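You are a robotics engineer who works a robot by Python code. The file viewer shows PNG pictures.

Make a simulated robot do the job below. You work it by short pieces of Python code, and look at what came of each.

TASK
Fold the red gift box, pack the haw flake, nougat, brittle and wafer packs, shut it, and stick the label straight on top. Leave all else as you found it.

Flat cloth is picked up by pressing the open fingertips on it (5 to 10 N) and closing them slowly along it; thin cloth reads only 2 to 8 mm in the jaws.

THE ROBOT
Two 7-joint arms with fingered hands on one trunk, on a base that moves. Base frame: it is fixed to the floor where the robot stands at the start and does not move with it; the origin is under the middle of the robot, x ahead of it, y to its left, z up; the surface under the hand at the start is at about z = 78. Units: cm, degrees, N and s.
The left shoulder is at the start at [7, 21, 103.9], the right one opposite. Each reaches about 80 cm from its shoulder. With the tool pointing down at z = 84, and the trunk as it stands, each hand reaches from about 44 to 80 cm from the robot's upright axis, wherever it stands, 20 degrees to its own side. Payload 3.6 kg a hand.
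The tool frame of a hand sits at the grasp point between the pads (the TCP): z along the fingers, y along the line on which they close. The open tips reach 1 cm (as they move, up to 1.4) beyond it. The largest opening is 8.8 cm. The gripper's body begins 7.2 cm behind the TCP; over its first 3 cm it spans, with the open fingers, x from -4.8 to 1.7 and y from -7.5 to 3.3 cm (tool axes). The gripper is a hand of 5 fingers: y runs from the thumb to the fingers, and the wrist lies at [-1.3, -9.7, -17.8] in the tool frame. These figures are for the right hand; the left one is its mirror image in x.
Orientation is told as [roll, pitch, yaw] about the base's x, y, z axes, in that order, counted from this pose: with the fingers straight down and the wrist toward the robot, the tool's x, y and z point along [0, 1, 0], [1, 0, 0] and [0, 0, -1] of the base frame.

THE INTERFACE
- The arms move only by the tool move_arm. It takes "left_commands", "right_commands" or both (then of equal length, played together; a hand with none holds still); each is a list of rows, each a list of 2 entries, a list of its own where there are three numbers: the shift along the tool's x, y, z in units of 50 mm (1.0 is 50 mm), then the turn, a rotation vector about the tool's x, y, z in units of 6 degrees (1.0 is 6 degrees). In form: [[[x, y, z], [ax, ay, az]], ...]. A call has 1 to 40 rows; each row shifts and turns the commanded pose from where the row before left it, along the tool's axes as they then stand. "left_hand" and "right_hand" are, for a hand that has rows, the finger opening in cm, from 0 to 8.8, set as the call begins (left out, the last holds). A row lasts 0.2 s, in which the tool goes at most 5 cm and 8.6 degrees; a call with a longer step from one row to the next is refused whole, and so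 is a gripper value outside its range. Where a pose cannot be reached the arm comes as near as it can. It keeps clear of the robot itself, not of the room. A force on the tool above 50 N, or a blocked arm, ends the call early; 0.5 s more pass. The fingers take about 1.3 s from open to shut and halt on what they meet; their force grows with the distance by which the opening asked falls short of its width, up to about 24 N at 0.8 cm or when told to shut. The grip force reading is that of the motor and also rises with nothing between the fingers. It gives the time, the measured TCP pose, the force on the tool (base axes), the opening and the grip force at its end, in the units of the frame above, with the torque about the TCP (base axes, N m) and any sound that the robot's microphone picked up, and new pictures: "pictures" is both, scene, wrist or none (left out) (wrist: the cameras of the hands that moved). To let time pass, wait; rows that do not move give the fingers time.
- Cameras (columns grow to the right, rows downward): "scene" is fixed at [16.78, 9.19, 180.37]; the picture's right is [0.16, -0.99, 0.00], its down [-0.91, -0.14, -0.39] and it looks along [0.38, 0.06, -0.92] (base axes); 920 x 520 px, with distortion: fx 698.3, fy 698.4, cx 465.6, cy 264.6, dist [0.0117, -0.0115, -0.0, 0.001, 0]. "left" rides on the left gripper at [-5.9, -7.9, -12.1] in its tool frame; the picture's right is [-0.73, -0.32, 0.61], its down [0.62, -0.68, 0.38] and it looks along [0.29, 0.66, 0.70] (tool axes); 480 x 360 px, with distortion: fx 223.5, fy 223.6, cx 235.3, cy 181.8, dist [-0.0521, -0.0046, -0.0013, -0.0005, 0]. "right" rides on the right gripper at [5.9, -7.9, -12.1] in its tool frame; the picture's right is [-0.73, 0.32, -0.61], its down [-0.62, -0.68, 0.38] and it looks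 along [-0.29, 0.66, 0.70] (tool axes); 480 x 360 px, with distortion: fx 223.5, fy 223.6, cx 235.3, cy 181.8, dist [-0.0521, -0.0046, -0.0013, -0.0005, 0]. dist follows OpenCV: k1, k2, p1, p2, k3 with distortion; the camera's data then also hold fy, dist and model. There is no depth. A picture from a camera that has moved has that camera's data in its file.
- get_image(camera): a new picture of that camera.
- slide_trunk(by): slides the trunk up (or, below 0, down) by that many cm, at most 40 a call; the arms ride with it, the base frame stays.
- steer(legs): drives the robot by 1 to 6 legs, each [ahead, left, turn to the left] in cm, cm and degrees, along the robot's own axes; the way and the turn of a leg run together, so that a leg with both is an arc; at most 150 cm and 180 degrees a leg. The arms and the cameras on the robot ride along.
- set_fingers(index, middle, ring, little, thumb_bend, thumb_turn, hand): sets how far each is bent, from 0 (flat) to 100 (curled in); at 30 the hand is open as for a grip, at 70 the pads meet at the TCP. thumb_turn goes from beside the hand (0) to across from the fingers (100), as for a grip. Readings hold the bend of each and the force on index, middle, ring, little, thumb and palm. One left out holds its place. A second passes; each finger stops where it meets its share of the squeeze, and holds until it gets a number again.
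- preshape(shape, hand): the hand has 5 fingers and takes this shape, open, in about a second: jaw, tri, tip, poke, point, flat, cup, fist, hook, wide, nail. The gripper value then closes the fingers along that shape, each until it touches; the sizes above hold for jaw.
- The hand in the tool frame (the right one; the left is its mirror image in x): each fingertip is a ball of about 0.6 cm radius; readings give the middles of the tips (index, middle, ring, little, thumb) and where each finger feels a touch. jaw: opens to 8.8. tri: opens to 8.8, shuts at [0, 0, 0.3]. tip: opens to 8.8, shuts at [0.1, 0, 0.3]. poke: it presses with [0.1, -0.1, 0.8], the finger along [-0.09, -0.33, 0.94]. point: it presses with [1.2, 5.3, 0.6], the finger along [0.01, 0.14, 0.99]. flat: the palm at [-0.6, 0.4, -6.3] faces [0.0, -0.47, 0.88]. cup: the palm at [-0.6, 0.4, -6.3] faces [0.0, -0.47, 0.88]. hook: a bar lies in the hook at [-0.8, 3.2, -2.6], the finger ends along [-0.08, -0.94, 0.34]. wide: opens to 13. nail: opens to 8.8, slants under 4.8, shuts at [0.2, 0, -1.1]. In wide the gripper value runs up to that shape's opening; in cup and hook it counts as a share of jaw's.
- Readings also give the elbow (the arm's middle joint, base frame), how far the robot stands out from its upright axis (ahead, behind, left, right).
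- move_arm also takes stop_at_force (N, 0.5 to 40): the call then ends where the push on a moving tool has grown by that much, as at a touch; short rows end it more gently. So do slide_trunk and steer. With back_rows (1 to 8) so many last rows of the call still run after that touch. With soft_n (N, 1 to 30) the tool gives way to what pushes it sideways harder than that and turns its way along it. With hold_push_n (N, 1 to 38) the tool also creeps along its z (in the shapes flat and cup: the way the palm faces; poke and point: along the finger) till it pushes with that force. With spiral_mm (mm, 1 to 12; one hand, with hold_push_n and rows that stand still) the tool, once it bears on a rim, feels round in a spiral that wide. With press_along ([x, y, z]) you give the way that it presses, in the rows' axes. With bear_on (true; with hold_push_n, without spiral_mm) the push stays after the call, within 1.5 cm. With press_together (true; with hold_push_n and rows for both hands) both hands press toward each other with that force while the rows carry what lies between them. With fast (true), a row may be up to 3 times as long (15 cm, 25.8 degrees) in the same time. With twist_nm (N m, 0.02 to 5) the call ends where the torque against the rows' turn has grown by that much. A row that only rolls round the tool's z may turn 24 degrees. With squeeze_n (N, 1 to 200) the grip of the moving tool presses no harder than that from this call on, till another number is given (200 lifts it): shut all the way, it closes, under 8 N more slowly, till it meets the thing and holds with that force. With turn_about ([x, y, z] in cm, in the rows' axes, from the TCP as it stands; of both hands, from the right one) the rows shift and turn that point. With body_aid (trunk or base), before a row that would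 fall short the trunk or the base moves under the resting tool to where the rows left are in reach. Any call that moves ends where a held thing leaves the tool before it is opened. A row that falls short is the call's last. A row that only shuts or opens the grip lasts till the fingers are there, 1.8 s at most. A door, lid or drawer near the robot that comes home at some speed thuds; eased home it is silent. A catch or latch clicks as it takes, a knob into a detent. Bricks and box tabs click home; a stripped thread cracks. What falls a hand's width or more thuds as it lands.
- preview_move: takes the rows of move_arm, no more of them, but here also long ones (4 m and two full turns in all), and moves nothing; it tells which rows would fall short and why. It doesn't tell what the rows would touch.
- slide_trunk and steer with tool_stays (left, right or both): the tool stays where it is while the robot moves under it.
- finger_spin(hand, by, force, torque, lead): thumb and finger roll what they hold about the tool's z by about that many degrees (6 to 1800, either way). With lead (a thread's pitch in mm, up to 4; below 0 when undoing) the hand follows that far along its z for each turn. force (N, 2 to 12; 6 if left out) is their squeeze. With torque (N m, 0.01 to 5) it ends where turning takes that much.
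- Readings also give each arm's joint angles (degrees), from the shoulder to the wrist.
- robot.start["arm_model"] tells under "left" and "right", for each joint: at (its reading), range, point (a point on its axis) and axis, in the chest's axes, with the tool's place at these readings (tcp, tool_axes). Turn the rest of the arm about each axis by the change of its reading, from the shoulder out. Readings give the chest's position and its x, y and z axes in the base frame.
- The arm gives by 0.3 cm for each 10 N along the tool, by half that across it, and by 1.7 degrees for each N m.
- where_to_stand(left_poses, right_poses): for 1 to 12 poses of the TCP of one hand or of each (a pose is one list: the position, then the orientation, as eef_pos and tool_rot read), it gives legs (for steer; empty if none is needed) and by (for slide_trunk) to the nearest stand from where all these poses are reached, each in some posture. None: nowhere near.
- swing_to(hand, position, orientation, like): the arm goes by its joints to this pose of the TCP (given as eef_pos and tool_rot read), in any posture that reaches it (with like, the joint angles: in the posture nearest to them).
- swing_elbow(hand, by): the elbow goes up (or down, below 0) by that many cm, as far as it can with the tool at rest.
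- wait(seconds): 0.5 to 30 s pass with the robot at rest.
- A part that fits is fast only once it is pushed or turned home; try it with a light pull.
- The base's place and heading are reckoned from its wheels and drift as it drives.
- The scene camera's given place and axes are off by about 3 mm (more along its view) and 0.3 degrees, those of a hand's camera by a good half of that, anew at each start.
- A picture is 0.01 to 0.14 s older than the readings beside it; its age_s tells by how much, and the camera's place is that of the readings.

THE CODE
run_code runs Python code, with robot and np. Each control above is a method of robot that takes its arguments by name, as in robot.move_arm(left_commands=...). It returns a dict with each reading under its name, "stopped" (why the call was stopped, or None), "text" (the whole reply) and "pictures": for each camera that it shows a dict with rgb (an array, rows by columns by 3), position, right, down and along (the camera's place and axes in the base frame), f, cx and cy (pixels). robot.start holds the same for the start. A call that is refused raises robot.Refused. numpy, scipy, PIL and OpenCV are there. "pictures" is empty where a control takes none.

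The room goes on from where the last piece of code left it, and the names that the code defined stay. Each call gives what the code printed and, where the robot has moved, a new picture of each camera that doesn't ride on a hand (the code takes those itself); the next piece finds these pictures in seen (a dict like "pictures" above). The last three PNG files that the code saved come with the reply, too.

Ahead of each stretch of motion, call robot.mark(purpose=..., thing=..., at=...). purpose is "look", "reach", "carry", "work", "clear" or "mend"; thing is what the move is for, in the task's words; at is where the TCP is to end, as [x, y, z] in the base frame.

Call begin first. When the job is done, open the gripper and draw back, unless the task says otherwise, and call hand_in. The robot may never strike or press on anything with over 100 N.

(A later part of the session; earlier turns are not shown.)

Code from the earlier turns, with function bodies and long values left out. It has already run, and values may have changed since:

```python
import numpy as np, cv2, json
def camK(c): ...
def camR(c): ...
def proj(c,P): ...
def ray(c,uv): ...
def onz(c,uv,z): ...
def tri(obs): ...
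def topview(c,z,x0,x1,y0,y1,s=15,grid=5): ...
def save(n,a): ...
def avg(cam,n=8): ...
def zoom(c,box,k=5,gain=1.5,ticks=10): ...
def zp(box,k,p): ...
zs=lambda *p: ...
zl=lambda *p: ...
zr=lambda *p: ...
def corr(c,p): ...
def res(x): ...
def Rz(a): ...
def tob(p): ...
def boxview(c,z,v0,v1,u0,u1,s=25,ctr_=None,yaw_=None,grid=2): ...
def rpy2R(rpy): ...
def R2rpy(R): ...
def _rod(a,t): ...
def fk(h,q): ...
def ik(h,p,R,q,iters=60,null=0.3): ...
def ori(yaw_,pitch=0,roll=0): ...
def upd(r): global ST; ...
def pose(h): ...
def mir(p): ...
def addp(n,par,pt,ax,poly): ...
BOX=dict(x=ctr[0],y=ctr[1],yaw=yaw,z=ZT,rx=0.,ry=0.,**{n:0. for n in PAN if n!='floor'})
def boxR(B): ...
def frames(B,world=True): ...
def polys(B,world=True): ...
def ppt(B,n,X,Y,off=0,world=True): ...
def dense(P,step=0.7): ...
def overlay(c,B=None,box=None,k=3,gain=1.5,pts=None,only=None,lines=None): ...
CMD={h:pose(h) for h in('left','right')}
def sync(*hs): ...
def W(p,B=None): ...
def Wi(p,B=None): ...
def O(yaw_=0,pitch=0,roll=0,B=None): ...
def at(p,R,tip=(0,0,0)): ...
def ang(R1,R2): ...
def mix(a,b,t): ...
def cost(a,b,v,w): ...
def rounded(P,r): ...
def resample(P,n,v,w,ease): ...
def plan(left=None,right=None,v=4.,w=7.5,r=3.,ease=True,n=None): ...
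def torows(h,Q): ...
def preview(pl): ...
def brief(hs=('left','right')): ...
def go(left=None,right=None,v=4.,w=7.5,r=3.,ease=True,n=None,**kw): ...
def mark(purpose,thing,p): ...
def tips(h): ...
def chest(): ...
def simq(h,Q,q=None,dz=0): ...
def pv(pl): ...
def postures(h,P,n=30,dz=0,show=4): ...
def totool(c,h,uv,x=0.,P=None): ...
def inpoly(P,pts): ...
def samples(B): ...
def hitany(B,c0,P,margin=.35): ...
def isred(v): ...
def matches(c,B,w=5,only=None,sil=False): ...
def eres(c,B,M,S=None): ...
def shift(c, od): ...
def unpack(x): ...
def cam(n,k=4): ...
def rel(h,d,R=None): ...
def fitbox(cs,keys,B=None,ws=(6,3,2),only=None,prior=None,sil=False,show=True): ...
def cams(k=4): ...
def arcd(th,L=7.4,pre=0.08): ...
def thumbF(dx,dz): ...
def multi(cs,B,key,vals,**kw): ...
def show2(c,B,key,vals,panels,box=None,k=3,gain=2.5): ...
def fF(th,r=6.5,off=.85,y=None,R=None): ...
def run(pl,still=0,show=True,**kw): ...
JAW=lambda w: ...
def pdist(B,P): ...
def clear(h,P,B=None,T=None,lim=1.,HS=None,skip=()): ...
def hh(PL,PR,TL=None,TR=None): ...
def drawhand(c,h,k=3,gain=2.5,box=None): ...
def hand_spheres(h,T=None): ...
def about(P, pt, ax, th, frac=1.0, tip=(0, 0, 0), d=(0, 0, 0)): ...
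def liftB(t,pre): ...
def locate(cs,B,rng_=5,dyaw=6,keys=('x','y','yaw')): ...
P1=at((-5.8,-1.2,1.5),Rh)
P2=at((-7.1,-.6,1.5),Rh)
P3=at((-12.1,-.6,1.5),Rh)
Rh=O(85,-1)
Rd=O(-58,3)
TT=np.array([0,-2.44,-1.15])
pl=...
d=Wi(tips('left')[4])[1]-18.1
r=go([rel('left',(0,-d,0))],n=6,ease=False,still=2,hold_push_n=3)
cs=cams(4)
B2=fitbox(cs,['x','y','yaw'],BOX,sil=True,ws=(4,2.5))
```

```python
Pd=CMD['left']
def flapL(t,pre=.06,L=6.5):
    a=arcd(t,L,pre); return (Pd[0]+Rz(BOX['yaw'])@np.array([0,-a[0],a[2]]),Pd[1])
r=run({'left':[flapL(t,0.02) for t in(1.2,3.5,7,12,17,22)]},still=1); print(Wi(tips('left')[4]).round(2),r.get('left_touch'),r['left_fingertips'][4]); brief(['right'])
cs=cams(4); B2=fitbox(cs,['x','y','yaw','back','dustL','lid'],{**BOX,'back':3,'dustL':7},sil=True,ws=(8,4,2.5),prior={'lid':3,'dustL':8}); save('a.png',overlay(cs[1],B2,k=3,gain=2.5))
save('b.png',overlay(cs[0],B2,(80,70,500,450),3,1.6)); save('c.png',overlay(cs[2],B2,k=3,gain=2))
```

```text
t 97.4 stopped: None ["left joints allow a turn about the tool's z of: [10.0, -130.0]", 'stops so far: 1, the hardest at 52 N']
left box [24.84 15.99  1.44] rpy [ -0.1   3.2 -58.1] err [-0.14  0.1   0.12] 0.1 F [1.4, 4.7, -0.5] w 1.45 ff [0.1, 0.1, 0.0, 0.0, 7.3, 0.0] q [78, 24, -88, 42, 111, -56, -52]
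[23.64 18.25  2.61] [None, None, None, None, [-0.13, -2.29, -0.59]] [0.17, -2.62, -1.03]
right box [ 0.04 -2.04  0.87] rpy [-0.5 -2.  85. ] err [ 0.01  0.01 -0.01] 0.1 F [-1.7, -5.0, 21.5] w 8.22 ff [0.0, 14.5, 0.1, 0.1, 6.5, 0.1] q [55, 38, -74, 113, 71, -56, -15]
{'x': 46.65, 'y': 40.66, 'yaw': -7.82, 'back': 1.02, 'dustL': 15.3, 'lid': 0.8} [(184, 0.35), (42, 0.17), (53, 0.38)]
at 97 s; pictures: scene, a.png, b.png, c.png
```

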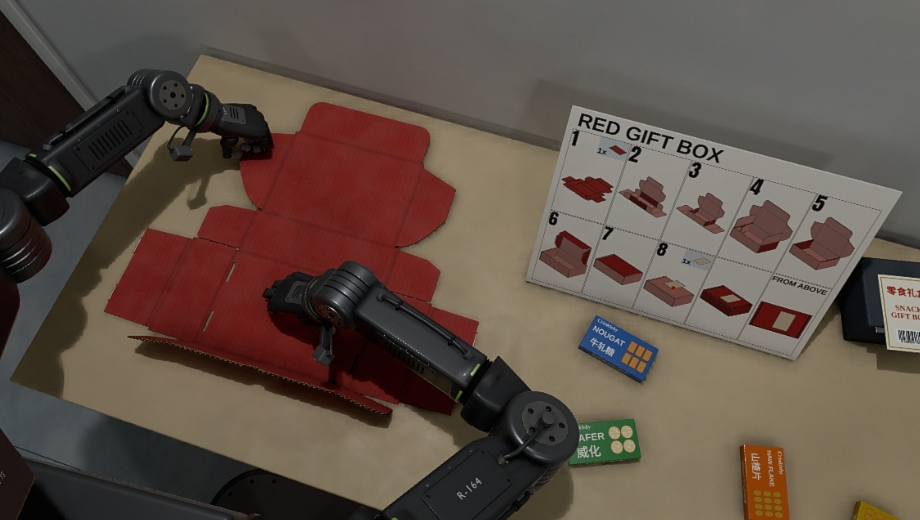

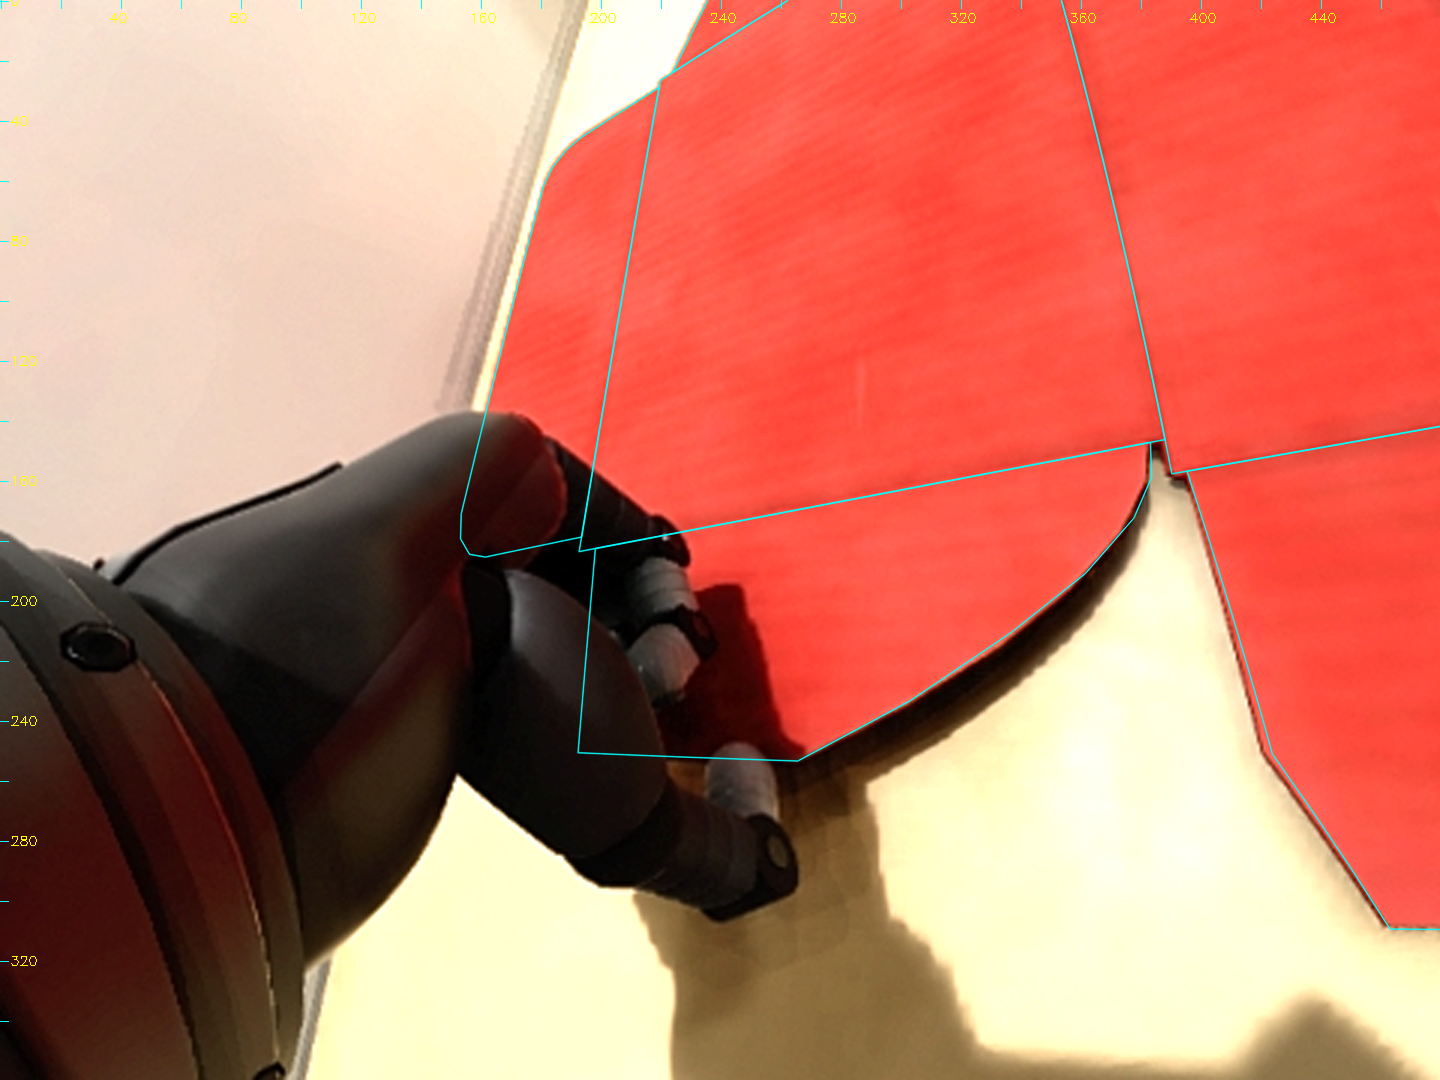

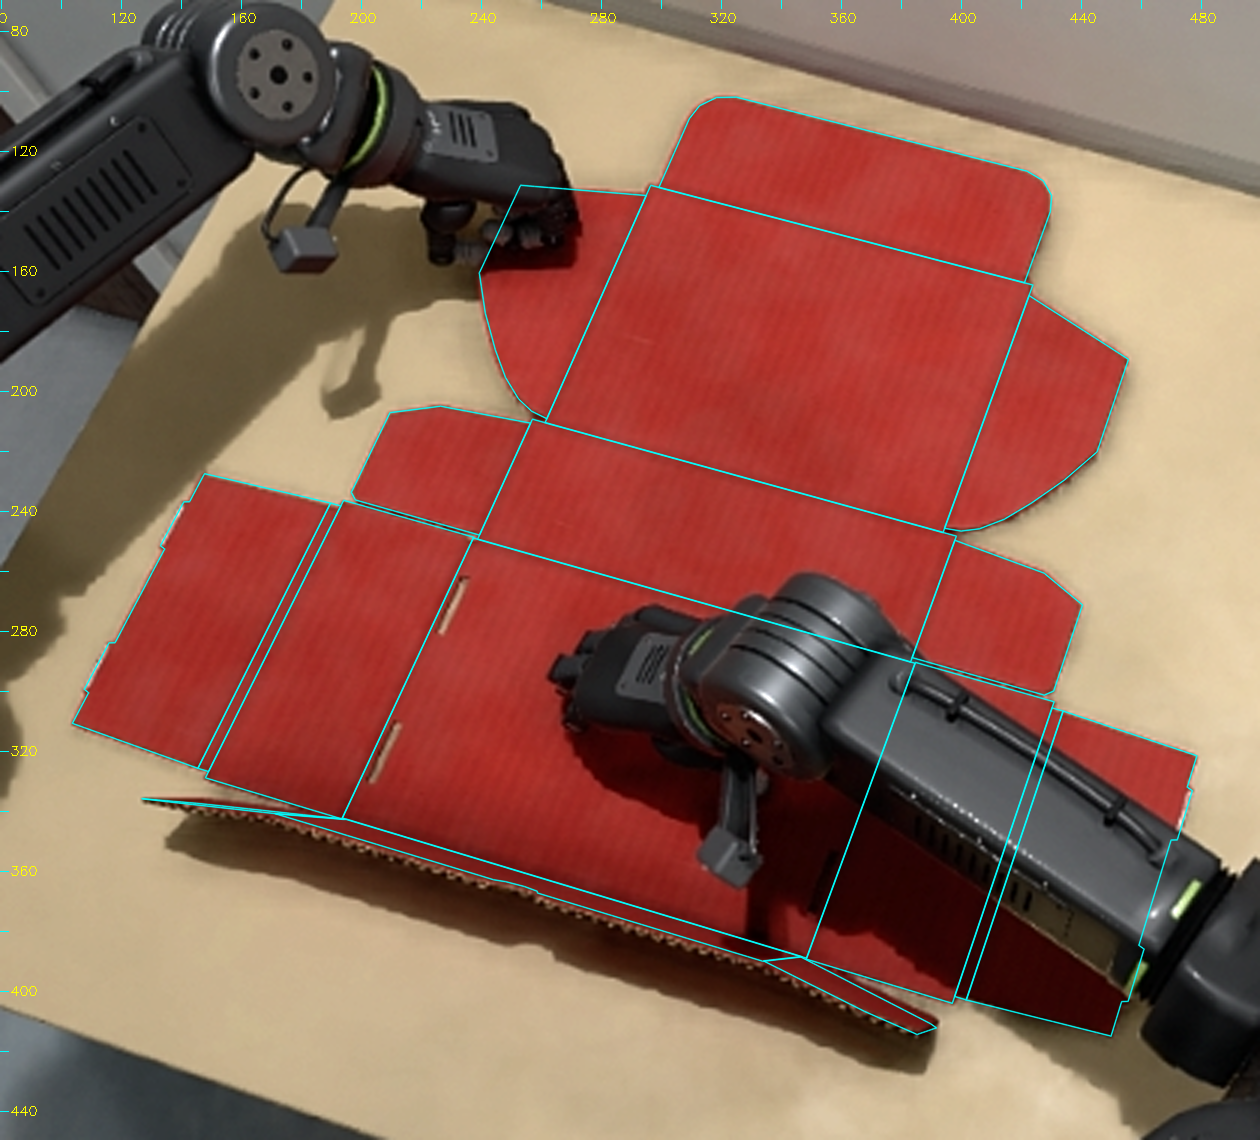

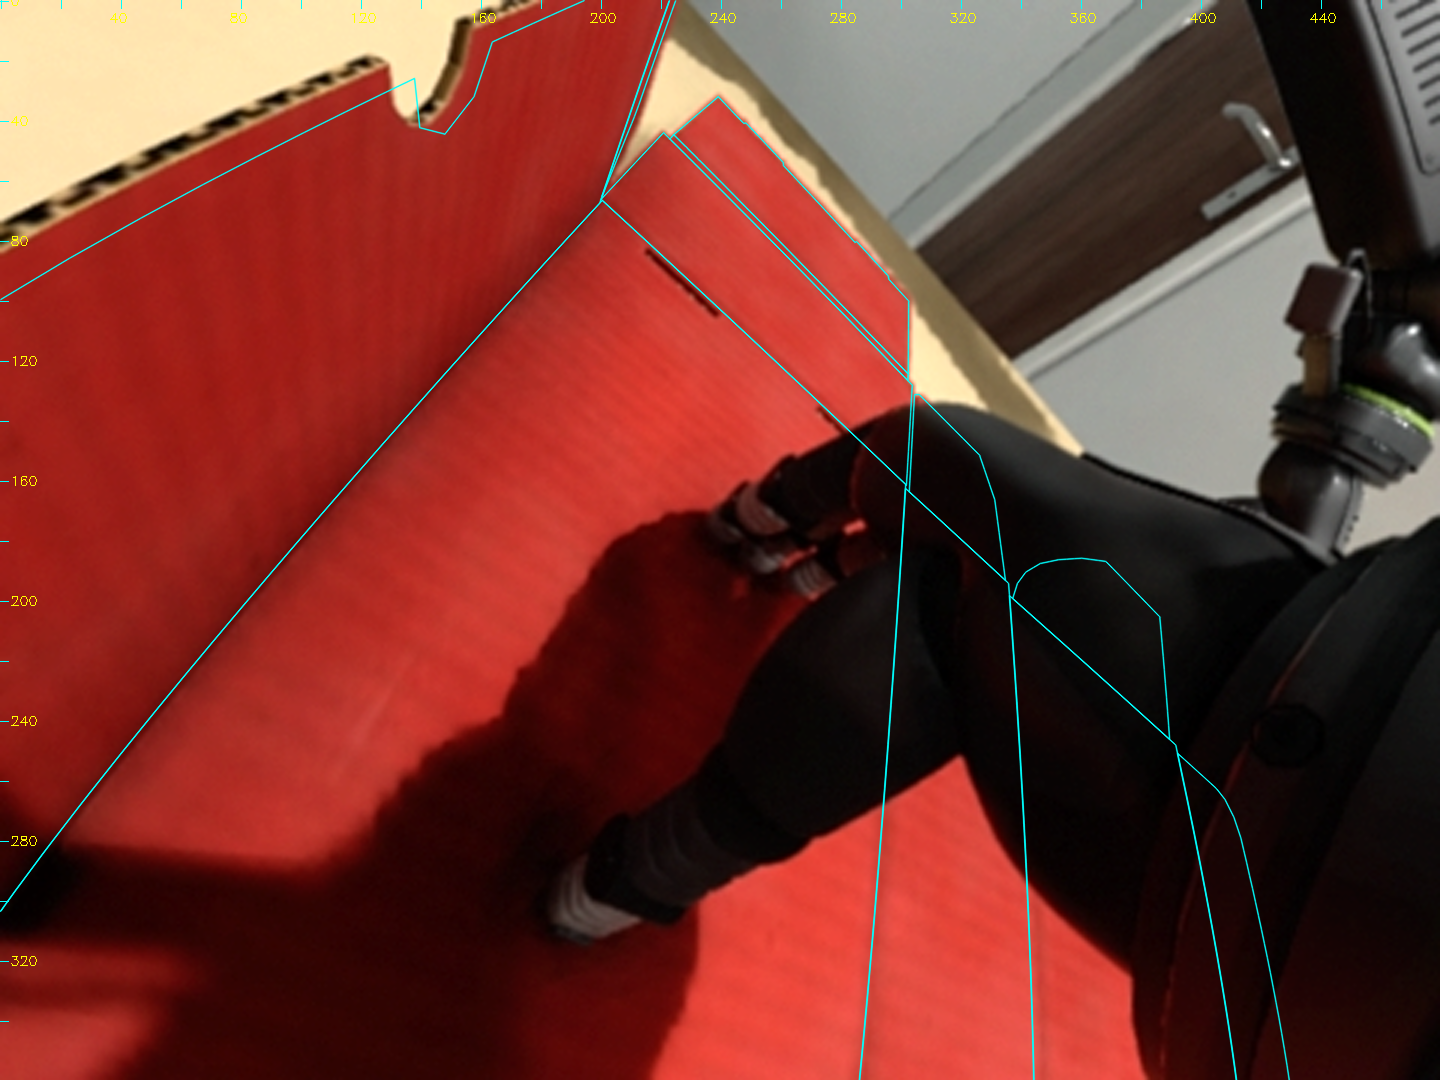

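```python
BOX.update(x=46.62,y=40.66,yaw=-7.75,front=72)
pc,Rd=CMD['left']; c0=Wi(pc+Rd@TT); cm=Wi(pose('left')[0]+pose('left')[1]@TT); print(c0,cm)
xx=c0[0]; bias=np.array([0,.15+(c0[1]-cm[1])+.1,-.3+(c0[2]-cm[2])])   # reading bias and drift of my tracked aim
def eD(th,o,u,L=6.5): t=np.radians(th); return at(np.array([xx,11.5+L*np.cos(t)+o,.09+L*np.sin(t)+u])+bias,Rd,TT)
def fD(th,r=5.8,off=.7): t=np.radians(th); return at(np.array([xx,11.5+r*np.cos(t)+off*np.sin(t),.09+r*np.sin(t)-off*np.cos(t)])+bias,Rd,TT)
Q=[eD(*a) for a in((30,.15,.62),(40,.22,.62),(50,.3,.6),(60,.36,.55),(70,.4,.47),(80,.45,.32),(90,.55,.08))]+[fD(100,6.1),fD(110,5.9),fD(120,5.8),fD(128,5.8)]
print(Wi(Q[0][0]+Rd@TT)); pv({'left':Q})
r=run({'left':Q}); print(Wi(tips('left')[4]).round(2),r.get('left_touch'))
cs=cams(4); save('a.png',show2(cs[1],BOX,'dustL',(120,130),['dustL']))
```

```text
[23.62810347 17.96136025  2.59861423] [23.47699164 18.04337953  2.72116875]
[23.62810347 17.44714584  3.53744548]
11 rows; ['every row is in reach']
t 100.3 stopped: None ["left joints allow a turn about the tool's z of: [10.0, -120.0]", 'stops so far: 1, the hardest at 52 N']
left box [24.76  6.53  3.65] rpy [ -0.2   3.2 -58. ] err [-0.14 -0.09  0.26] 0.0 F [-0.9, 1.0, 0.5] w 1.35 ff [0.1, 0.0, 0.1, 0.0, 1.7, 0.1] q [81, 16, -92, 46, 107, -53, -39]
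[23.46  8.63  4.85] [None, None, None, None, [-0.51, -2.15, -0.53]]
at 102 s; pictures: scene, a.png
```

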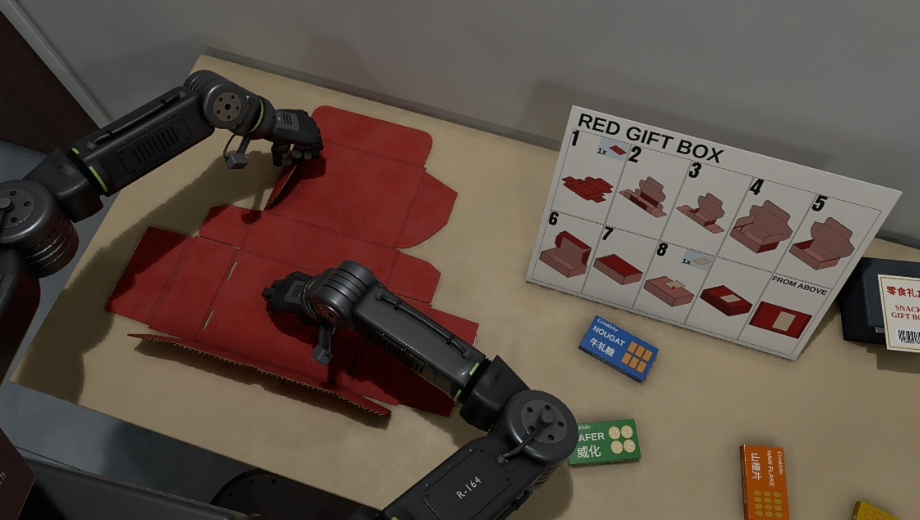

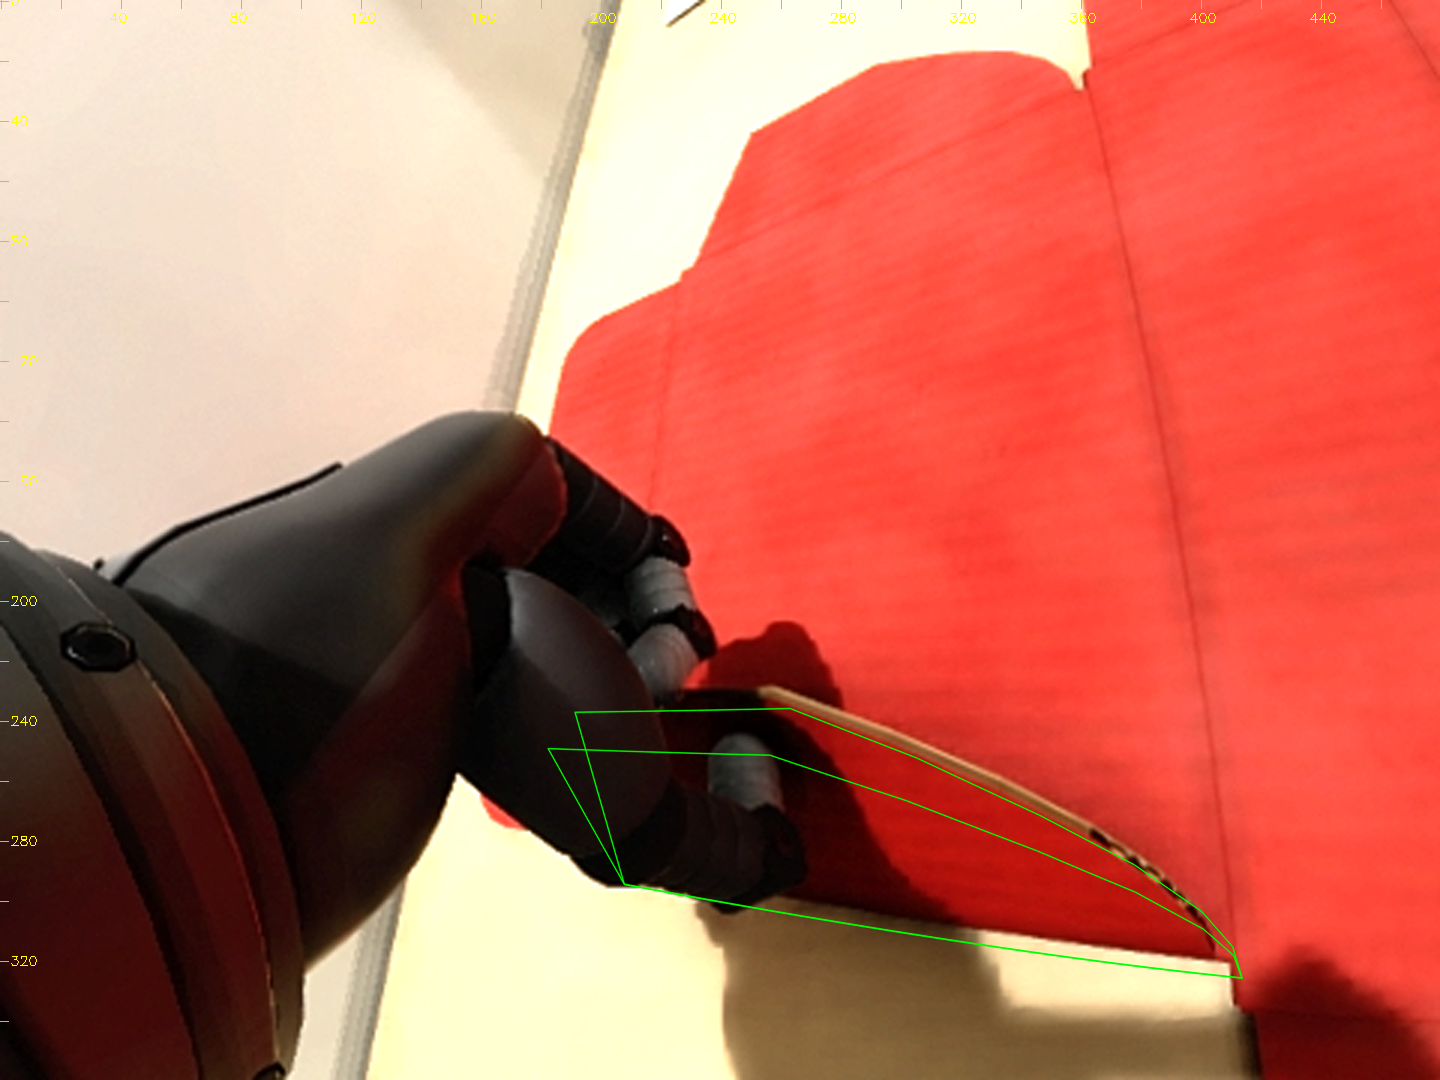

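```python
B2=fitbox(cs,['x','y','yaw'],{**BOX,'dustL':130,'yaw':-8.2},sil=True,ws=(5,3,2)); BOX.update(x=B2['x'],y=B2['y'],yaw=B2['yaw'])
c0=Wi(CMD['left'][0]+Rd@TT); xx=c0[0]; bias=np.array([0,.2,-.4]); print(c0,Wi(fD(128)[0]+Rd@TT))
r=run({'left':[fD(t) for t in np.arange(131,158,2.9)]},stop_at_force=5); print(Wi(tips('left')[4]).round(2),r.get('left_touch'))
cs=cams(4); save('a.png',show2(cs[1],BOX,'dustL',(135,145,155),['dustL']))
```

```text
{'x': 46.65, 'y': 40.63, 'yaw': -8.55} [(175, 0.32), (58, 0.24), (47, 0.56)]
[23.47173997  9.00333096  4.66887088] [23.47173997  8.68077097  4.6914254 ]
t 107.3 stopped: None ["left joints allow a turn about the tool's z of: [10.0, -110.0]", 'stops so far: 1, the hardest at 52 N']
left box [24.76  4.54  1.4 ] rpy [ -0.2   3.2 -57.1] err [-0.01 -0.09  0.09] 0.0 F [-0.6, 1.1, 0.5] w 1.31 ff [0.0, 0.0, 0.0, 0.1, 1.3, 0.1] q [78, 12, -91, 41, 106, -51, -39]
[23.33  6.43  2.55] [None, None, None, None, [-0.59, -2.12, -0.46]]
at 109 s; pictures: scene, a.png
```

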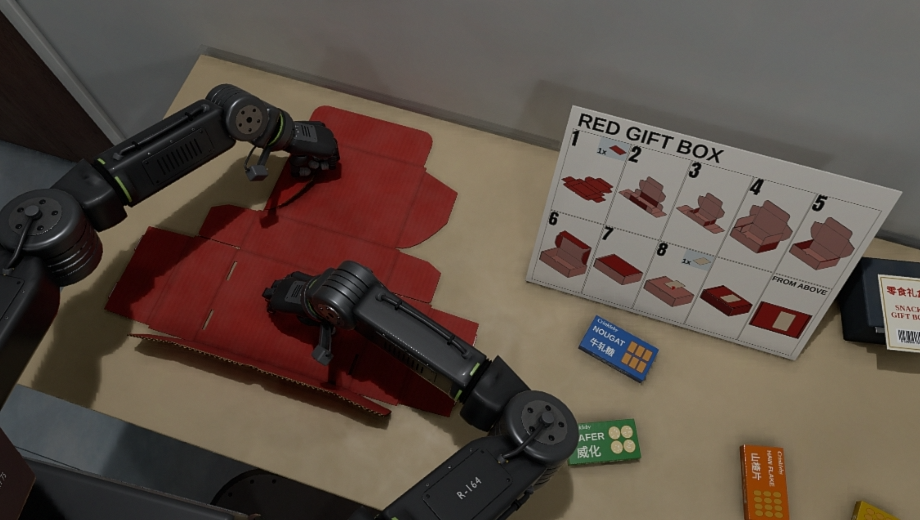

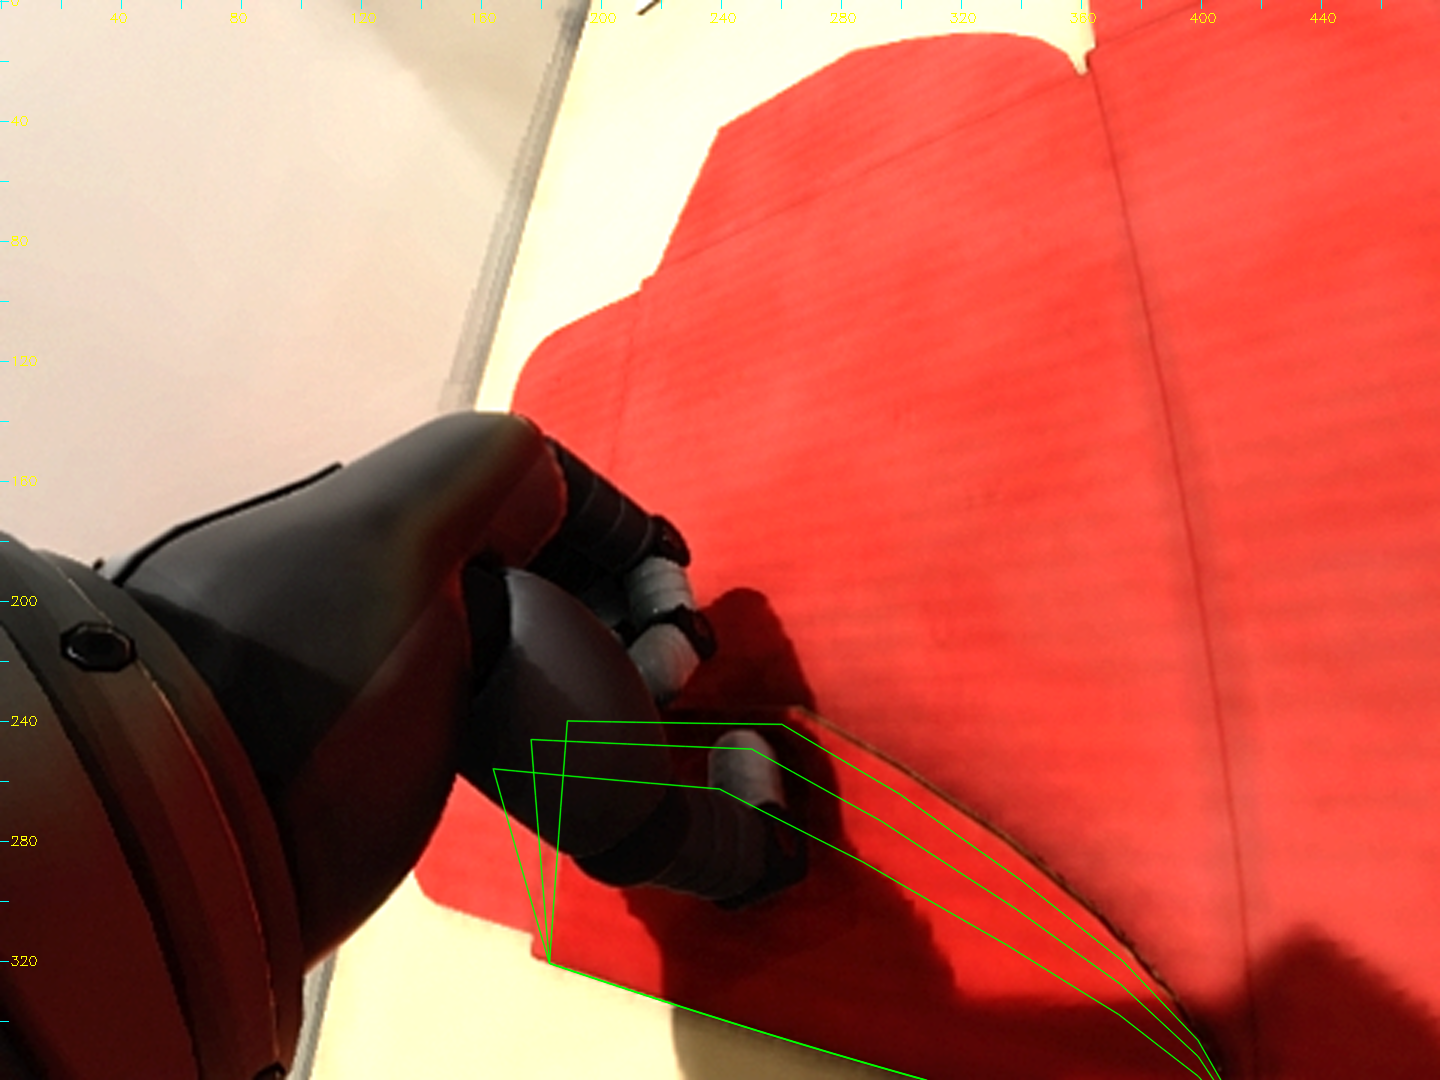

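```python
def Rax(y,z): y=np.array(y,float);z=np.array(z,float); z/=np.linalg.norm(z); y=y-z*(y@z); y/=np.linalg.norm(y); return Rz(BOX['yaw'])@np.stack([np.cross(y,z),y,z],1)
def Rpsi(ps): t=np.radians(ps); return Rax((0,-1,0),(np.sin(t),0,-np.cos(t)))
Pg=at((23.6,11.6,4.3),Rpsi(12)); Pup=at((22,11.8,10.5),Rpsi(12))
BOX['dustL']=86
pl=plan([fD(140,5.9),fD(122,6.1),fD(105,6.5),at((23.2,12.6,9),Rd,TT),Pup],v=2.5,w=7,r=1.5); pv(pl)
mark('reach','red gift box',Pg[0])
r=run(pl); r=upd(robot.preshape(shape='jaw',hand='left')); sync('left')
cs=cams(4); B2=fitbox(cs,['x','y','yaw'],BOX,sil=True,ws=(4,2.5)); save('a.png',show2(cs[1],B2,'dustL',(80,90),['dustL']))
save('b.png',overlay(cs[0],B2,(180,70,400,260),5,1.6))
for t in(0,20,40,60,75,85):
    P=about(Pg,(8.1,0,.09),(0,-1,0),t); Bt={**BOX,'back':t}
    print(t,Wi(P[0]).round(1),[c for c in clear('left',P,Bt,JAW(.2),1.5) if c[2]!='dustL'],hh(P,pose('right'),JAW(.2)),clear('right',pose('right'),Bt,lim=1.5,skip=('floor','table')))
Q=plan([Pg])['left']+[about(Pg,(8.1,0,.09),(0,-1,0),t) for t in range(5,86,5)]; pv({'left':Q}); print([round(a[2]) for a in simq('left',Q)])
```

```text
11 rows; ['every row is in reach']
t 113.8 stopped: None ["left joints allow a turn about the tool's z of: [20.0, -40.0]", 'stops so far: 1, the hardest at 52 N']
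left box [21.92 11.75 10.45] rpy [ 12.2   0.3 -89.9] err [-0.09 -0.04 -0.05] 0.4 F [0.1, -0.7, 0.5] w 1.3 ff [0.0, 0.1, 0.0, 0.1, 0.1, 0.0] q [83, 29, -82, 59, 113, -66, -74]
{'x': 46.59, 'y': 40.66, 'yaw': -8.47} [(183, 0.32), (67, 0.37), (54, 0.58)]
0 [23.6 11.6  4.3] [] (18.4, 'palm', 'little') []
20 [21.2 11.6  9.3] [] (15.7, 'palm', 'palm') []
40 [17.3 11.6 13.3] [] (13.4, 'palm', 'palm') []
60 [12.2 11.6 15.6] [] (11.6, 'index', 'palm') []
75 [ 8.  11.6 16.2] [] (10.4, 'index', 'palm') []
85 [ 5.3 11.6 15.9] [] (9.6, 'index', 'palm') []
19 rows; ['every row is in reach']
[18, 17, 22, 26, 29, 33, 36, 40, 43, 37, 32, 27, 23, 19, 16, 13, 11, 10, 10]
at 118 s; pictures: scene, a.png, b.png
```

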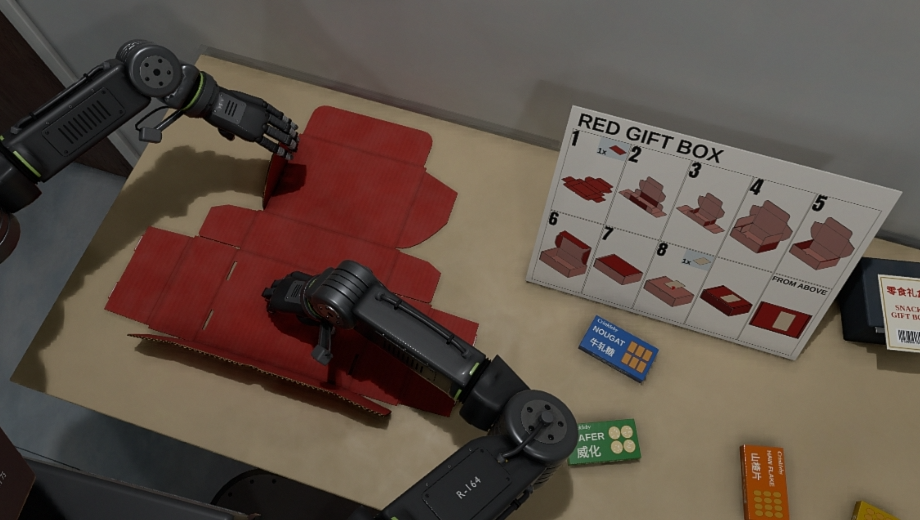

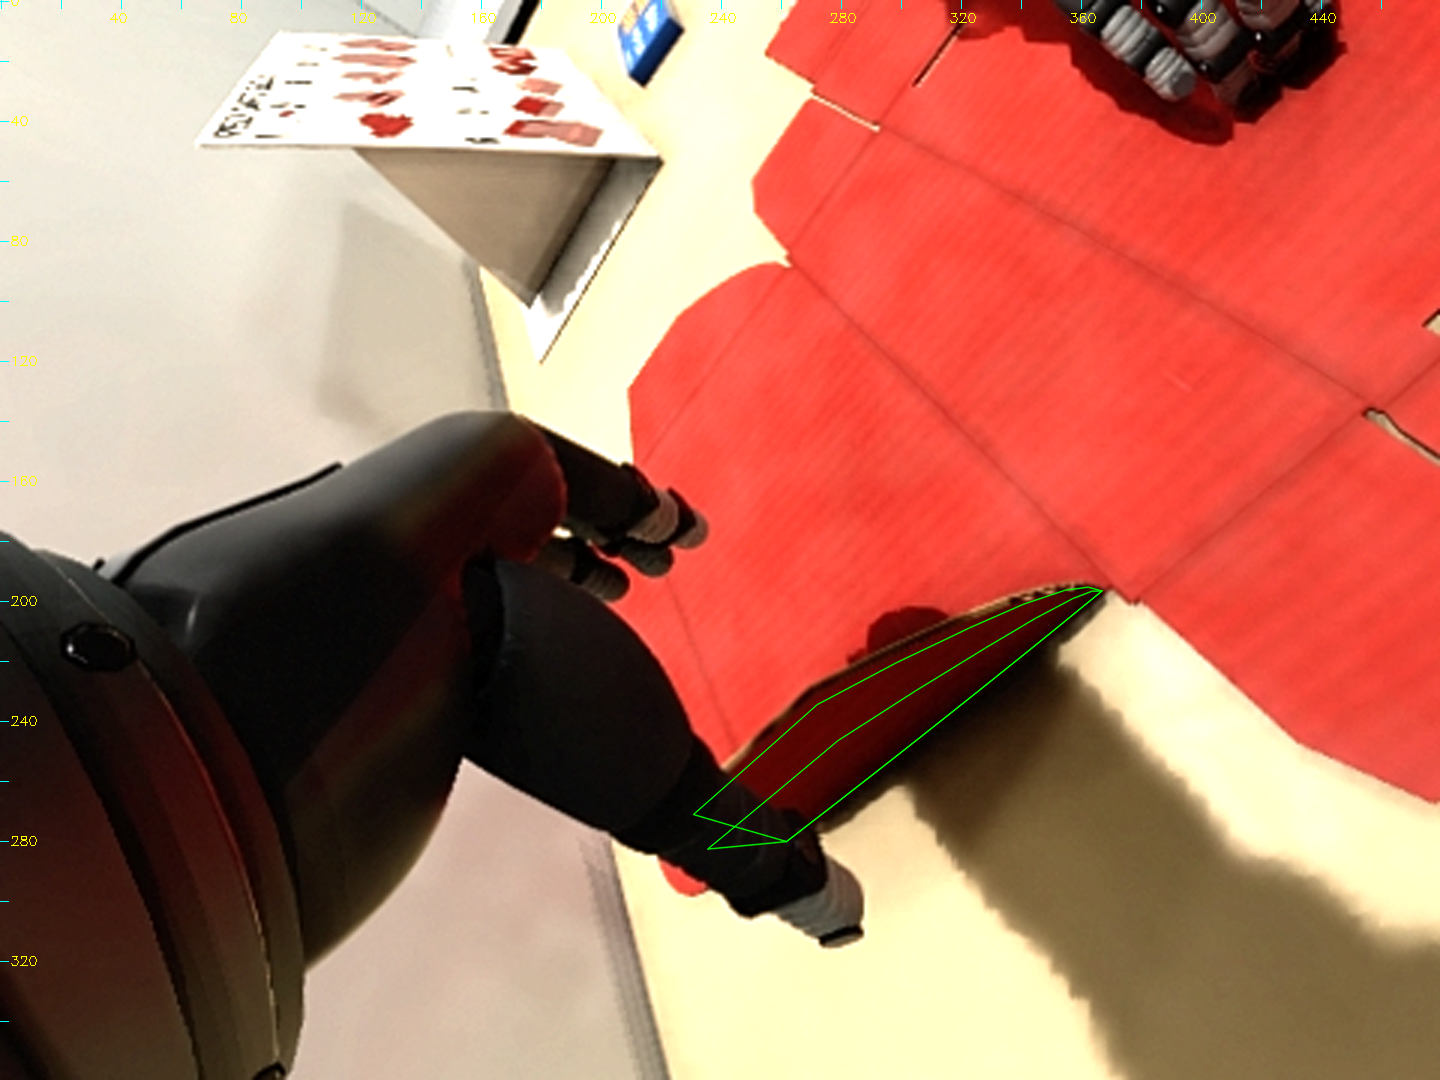

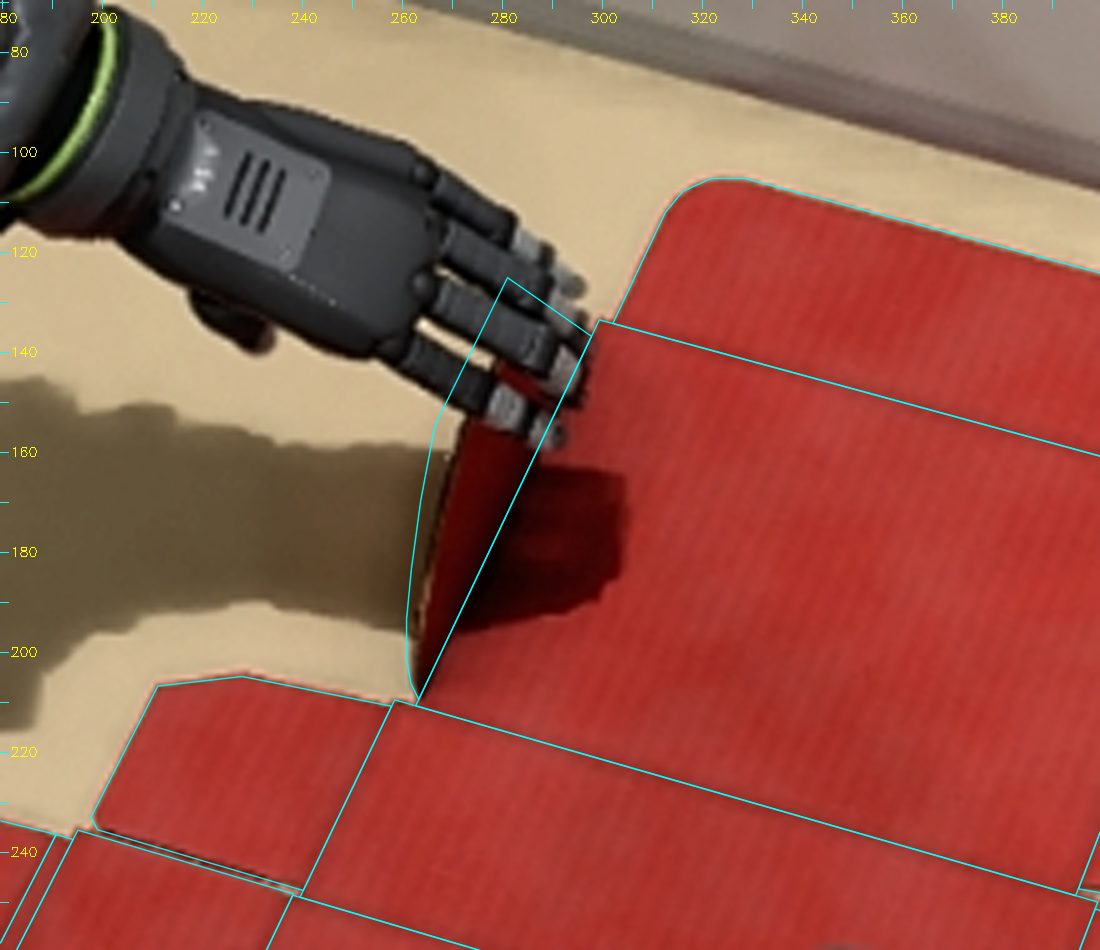

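```python
BOX.update(x=B2['x'],y=B2['y'],yaw=B2['yaw'],dustL=94)
Pg=at((23.8,11.4,4.1),Rpsi(12))
r=go([Pg],v=2,left_hand=3.0)
r=go([Pg],n=1,still=3,left_hand=0,squeeze_n=14); print(r.get('left_touch'),r['left_gripper_force'])
Pg=CMD['left']
mark('work','red gift box',about(Pg,(8.1,0,-.1),(0,-1,0),85)[0])
r=run({'left':[about(Pg,(8.1,0,-.1),(0,-1,0),t) for t in(2,6,11,17,23,29,34,37)]}); print(r.get('left_touch')); brief(['right'])
cs=cams(4); B2=fitbox(cs,['x','y','yaw','back','lid'],{**BOX,'back':35},sil=True,ws=(10,6,3),prior={'lid':8})
save('a.png',overlay(cs[1],B2,k=3,gain=2.5)); save('b.png',overlay(cs[0],B2,(80,50,500,450),3,1.6))
```

```text
t 122.2 stopped: None ["left joints allow a turn about the tool's z of: [10.0, -40.0]", 'stops so far: 1, the hardest at 52 N']
left box [23.65 11.42  4.23] rpy [ 11.9  -0.2 -90. ] err [-0.14  0.04  0.13] 0.2 F [0.6, -0.2, -0.1] w 3.01 ff [0.0, 0.1, 0.1, 0.0, 0.0, 0.0] q [78, 22, -82, 45, 115, -64, -85]
t 125.2 stopped: None ["left joints allow a turn about the tool's z of: [10.0, -40.0]", 'stops so far: 1, the hardest at 52 N']
left box [23.66 11.44  4.24] rpy [ 12.   -0.3 -90.2] err [-0.13  0.06  0.14] 0.4 F [0.3, 1.0, -0.8] w 0.0 ff [6.3, 3.0, 2.7, 0.9, 13.6, 0.0] q [78, 22, -82, 45, 115, -64, -85]
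[[-0.67, -0.28, 0.24], [1.05, -0.23, 0.26], [2.31, -0.23, 0.13], [3.55, -0.4, -0.97], [0.06, -0.56, 0.21]] 13.7
t 127.6 stopped: None ["left joints allow a turn about the tool's z of: [200.0, -130.0]", 'stops so far: 1, the hardest at 52 N']
left box [18.05 11.45 12.82] rpy [ 49.   -0.1 -90.3] err [-0.05  0.06  0.11] 0.3 F [-2.6, 0.8, -7.2] w 0.0 ff [5.4, 3.0, 3.0, 1.3, 13.3, 0.1] q [81, 52, -89, 104, 75, -27, -53]
[[-0.6, -0.27, 0.3], [0.94, -0.21, 0.31], [2.25, -0.27, 0.13], [3.57, -0.36, -0.95], [-0.08, -0.49, 0.26]]
right box [ 0.08 -1.8   0.78] rpy [-0.4 -1.7 85.9] err [ 0.09  0.27 -0.1 ] 0.4 F [1.3, -1.4, 20.0] w 7.92 ff [0.0, 12.1, 0.0, 0.0, 8.0, 0.0] q [55, 38, -74, 113, 71, -56, -15]
{'x': 46.69, 'y': 40.69, 'yaw': -8.45, 'back': 34.08, 'lid': 4.03} [(150, 0.42), (69, 0.17), (62, 0.76)]
at 129 s; pictures: scene, a.png, b.png
```

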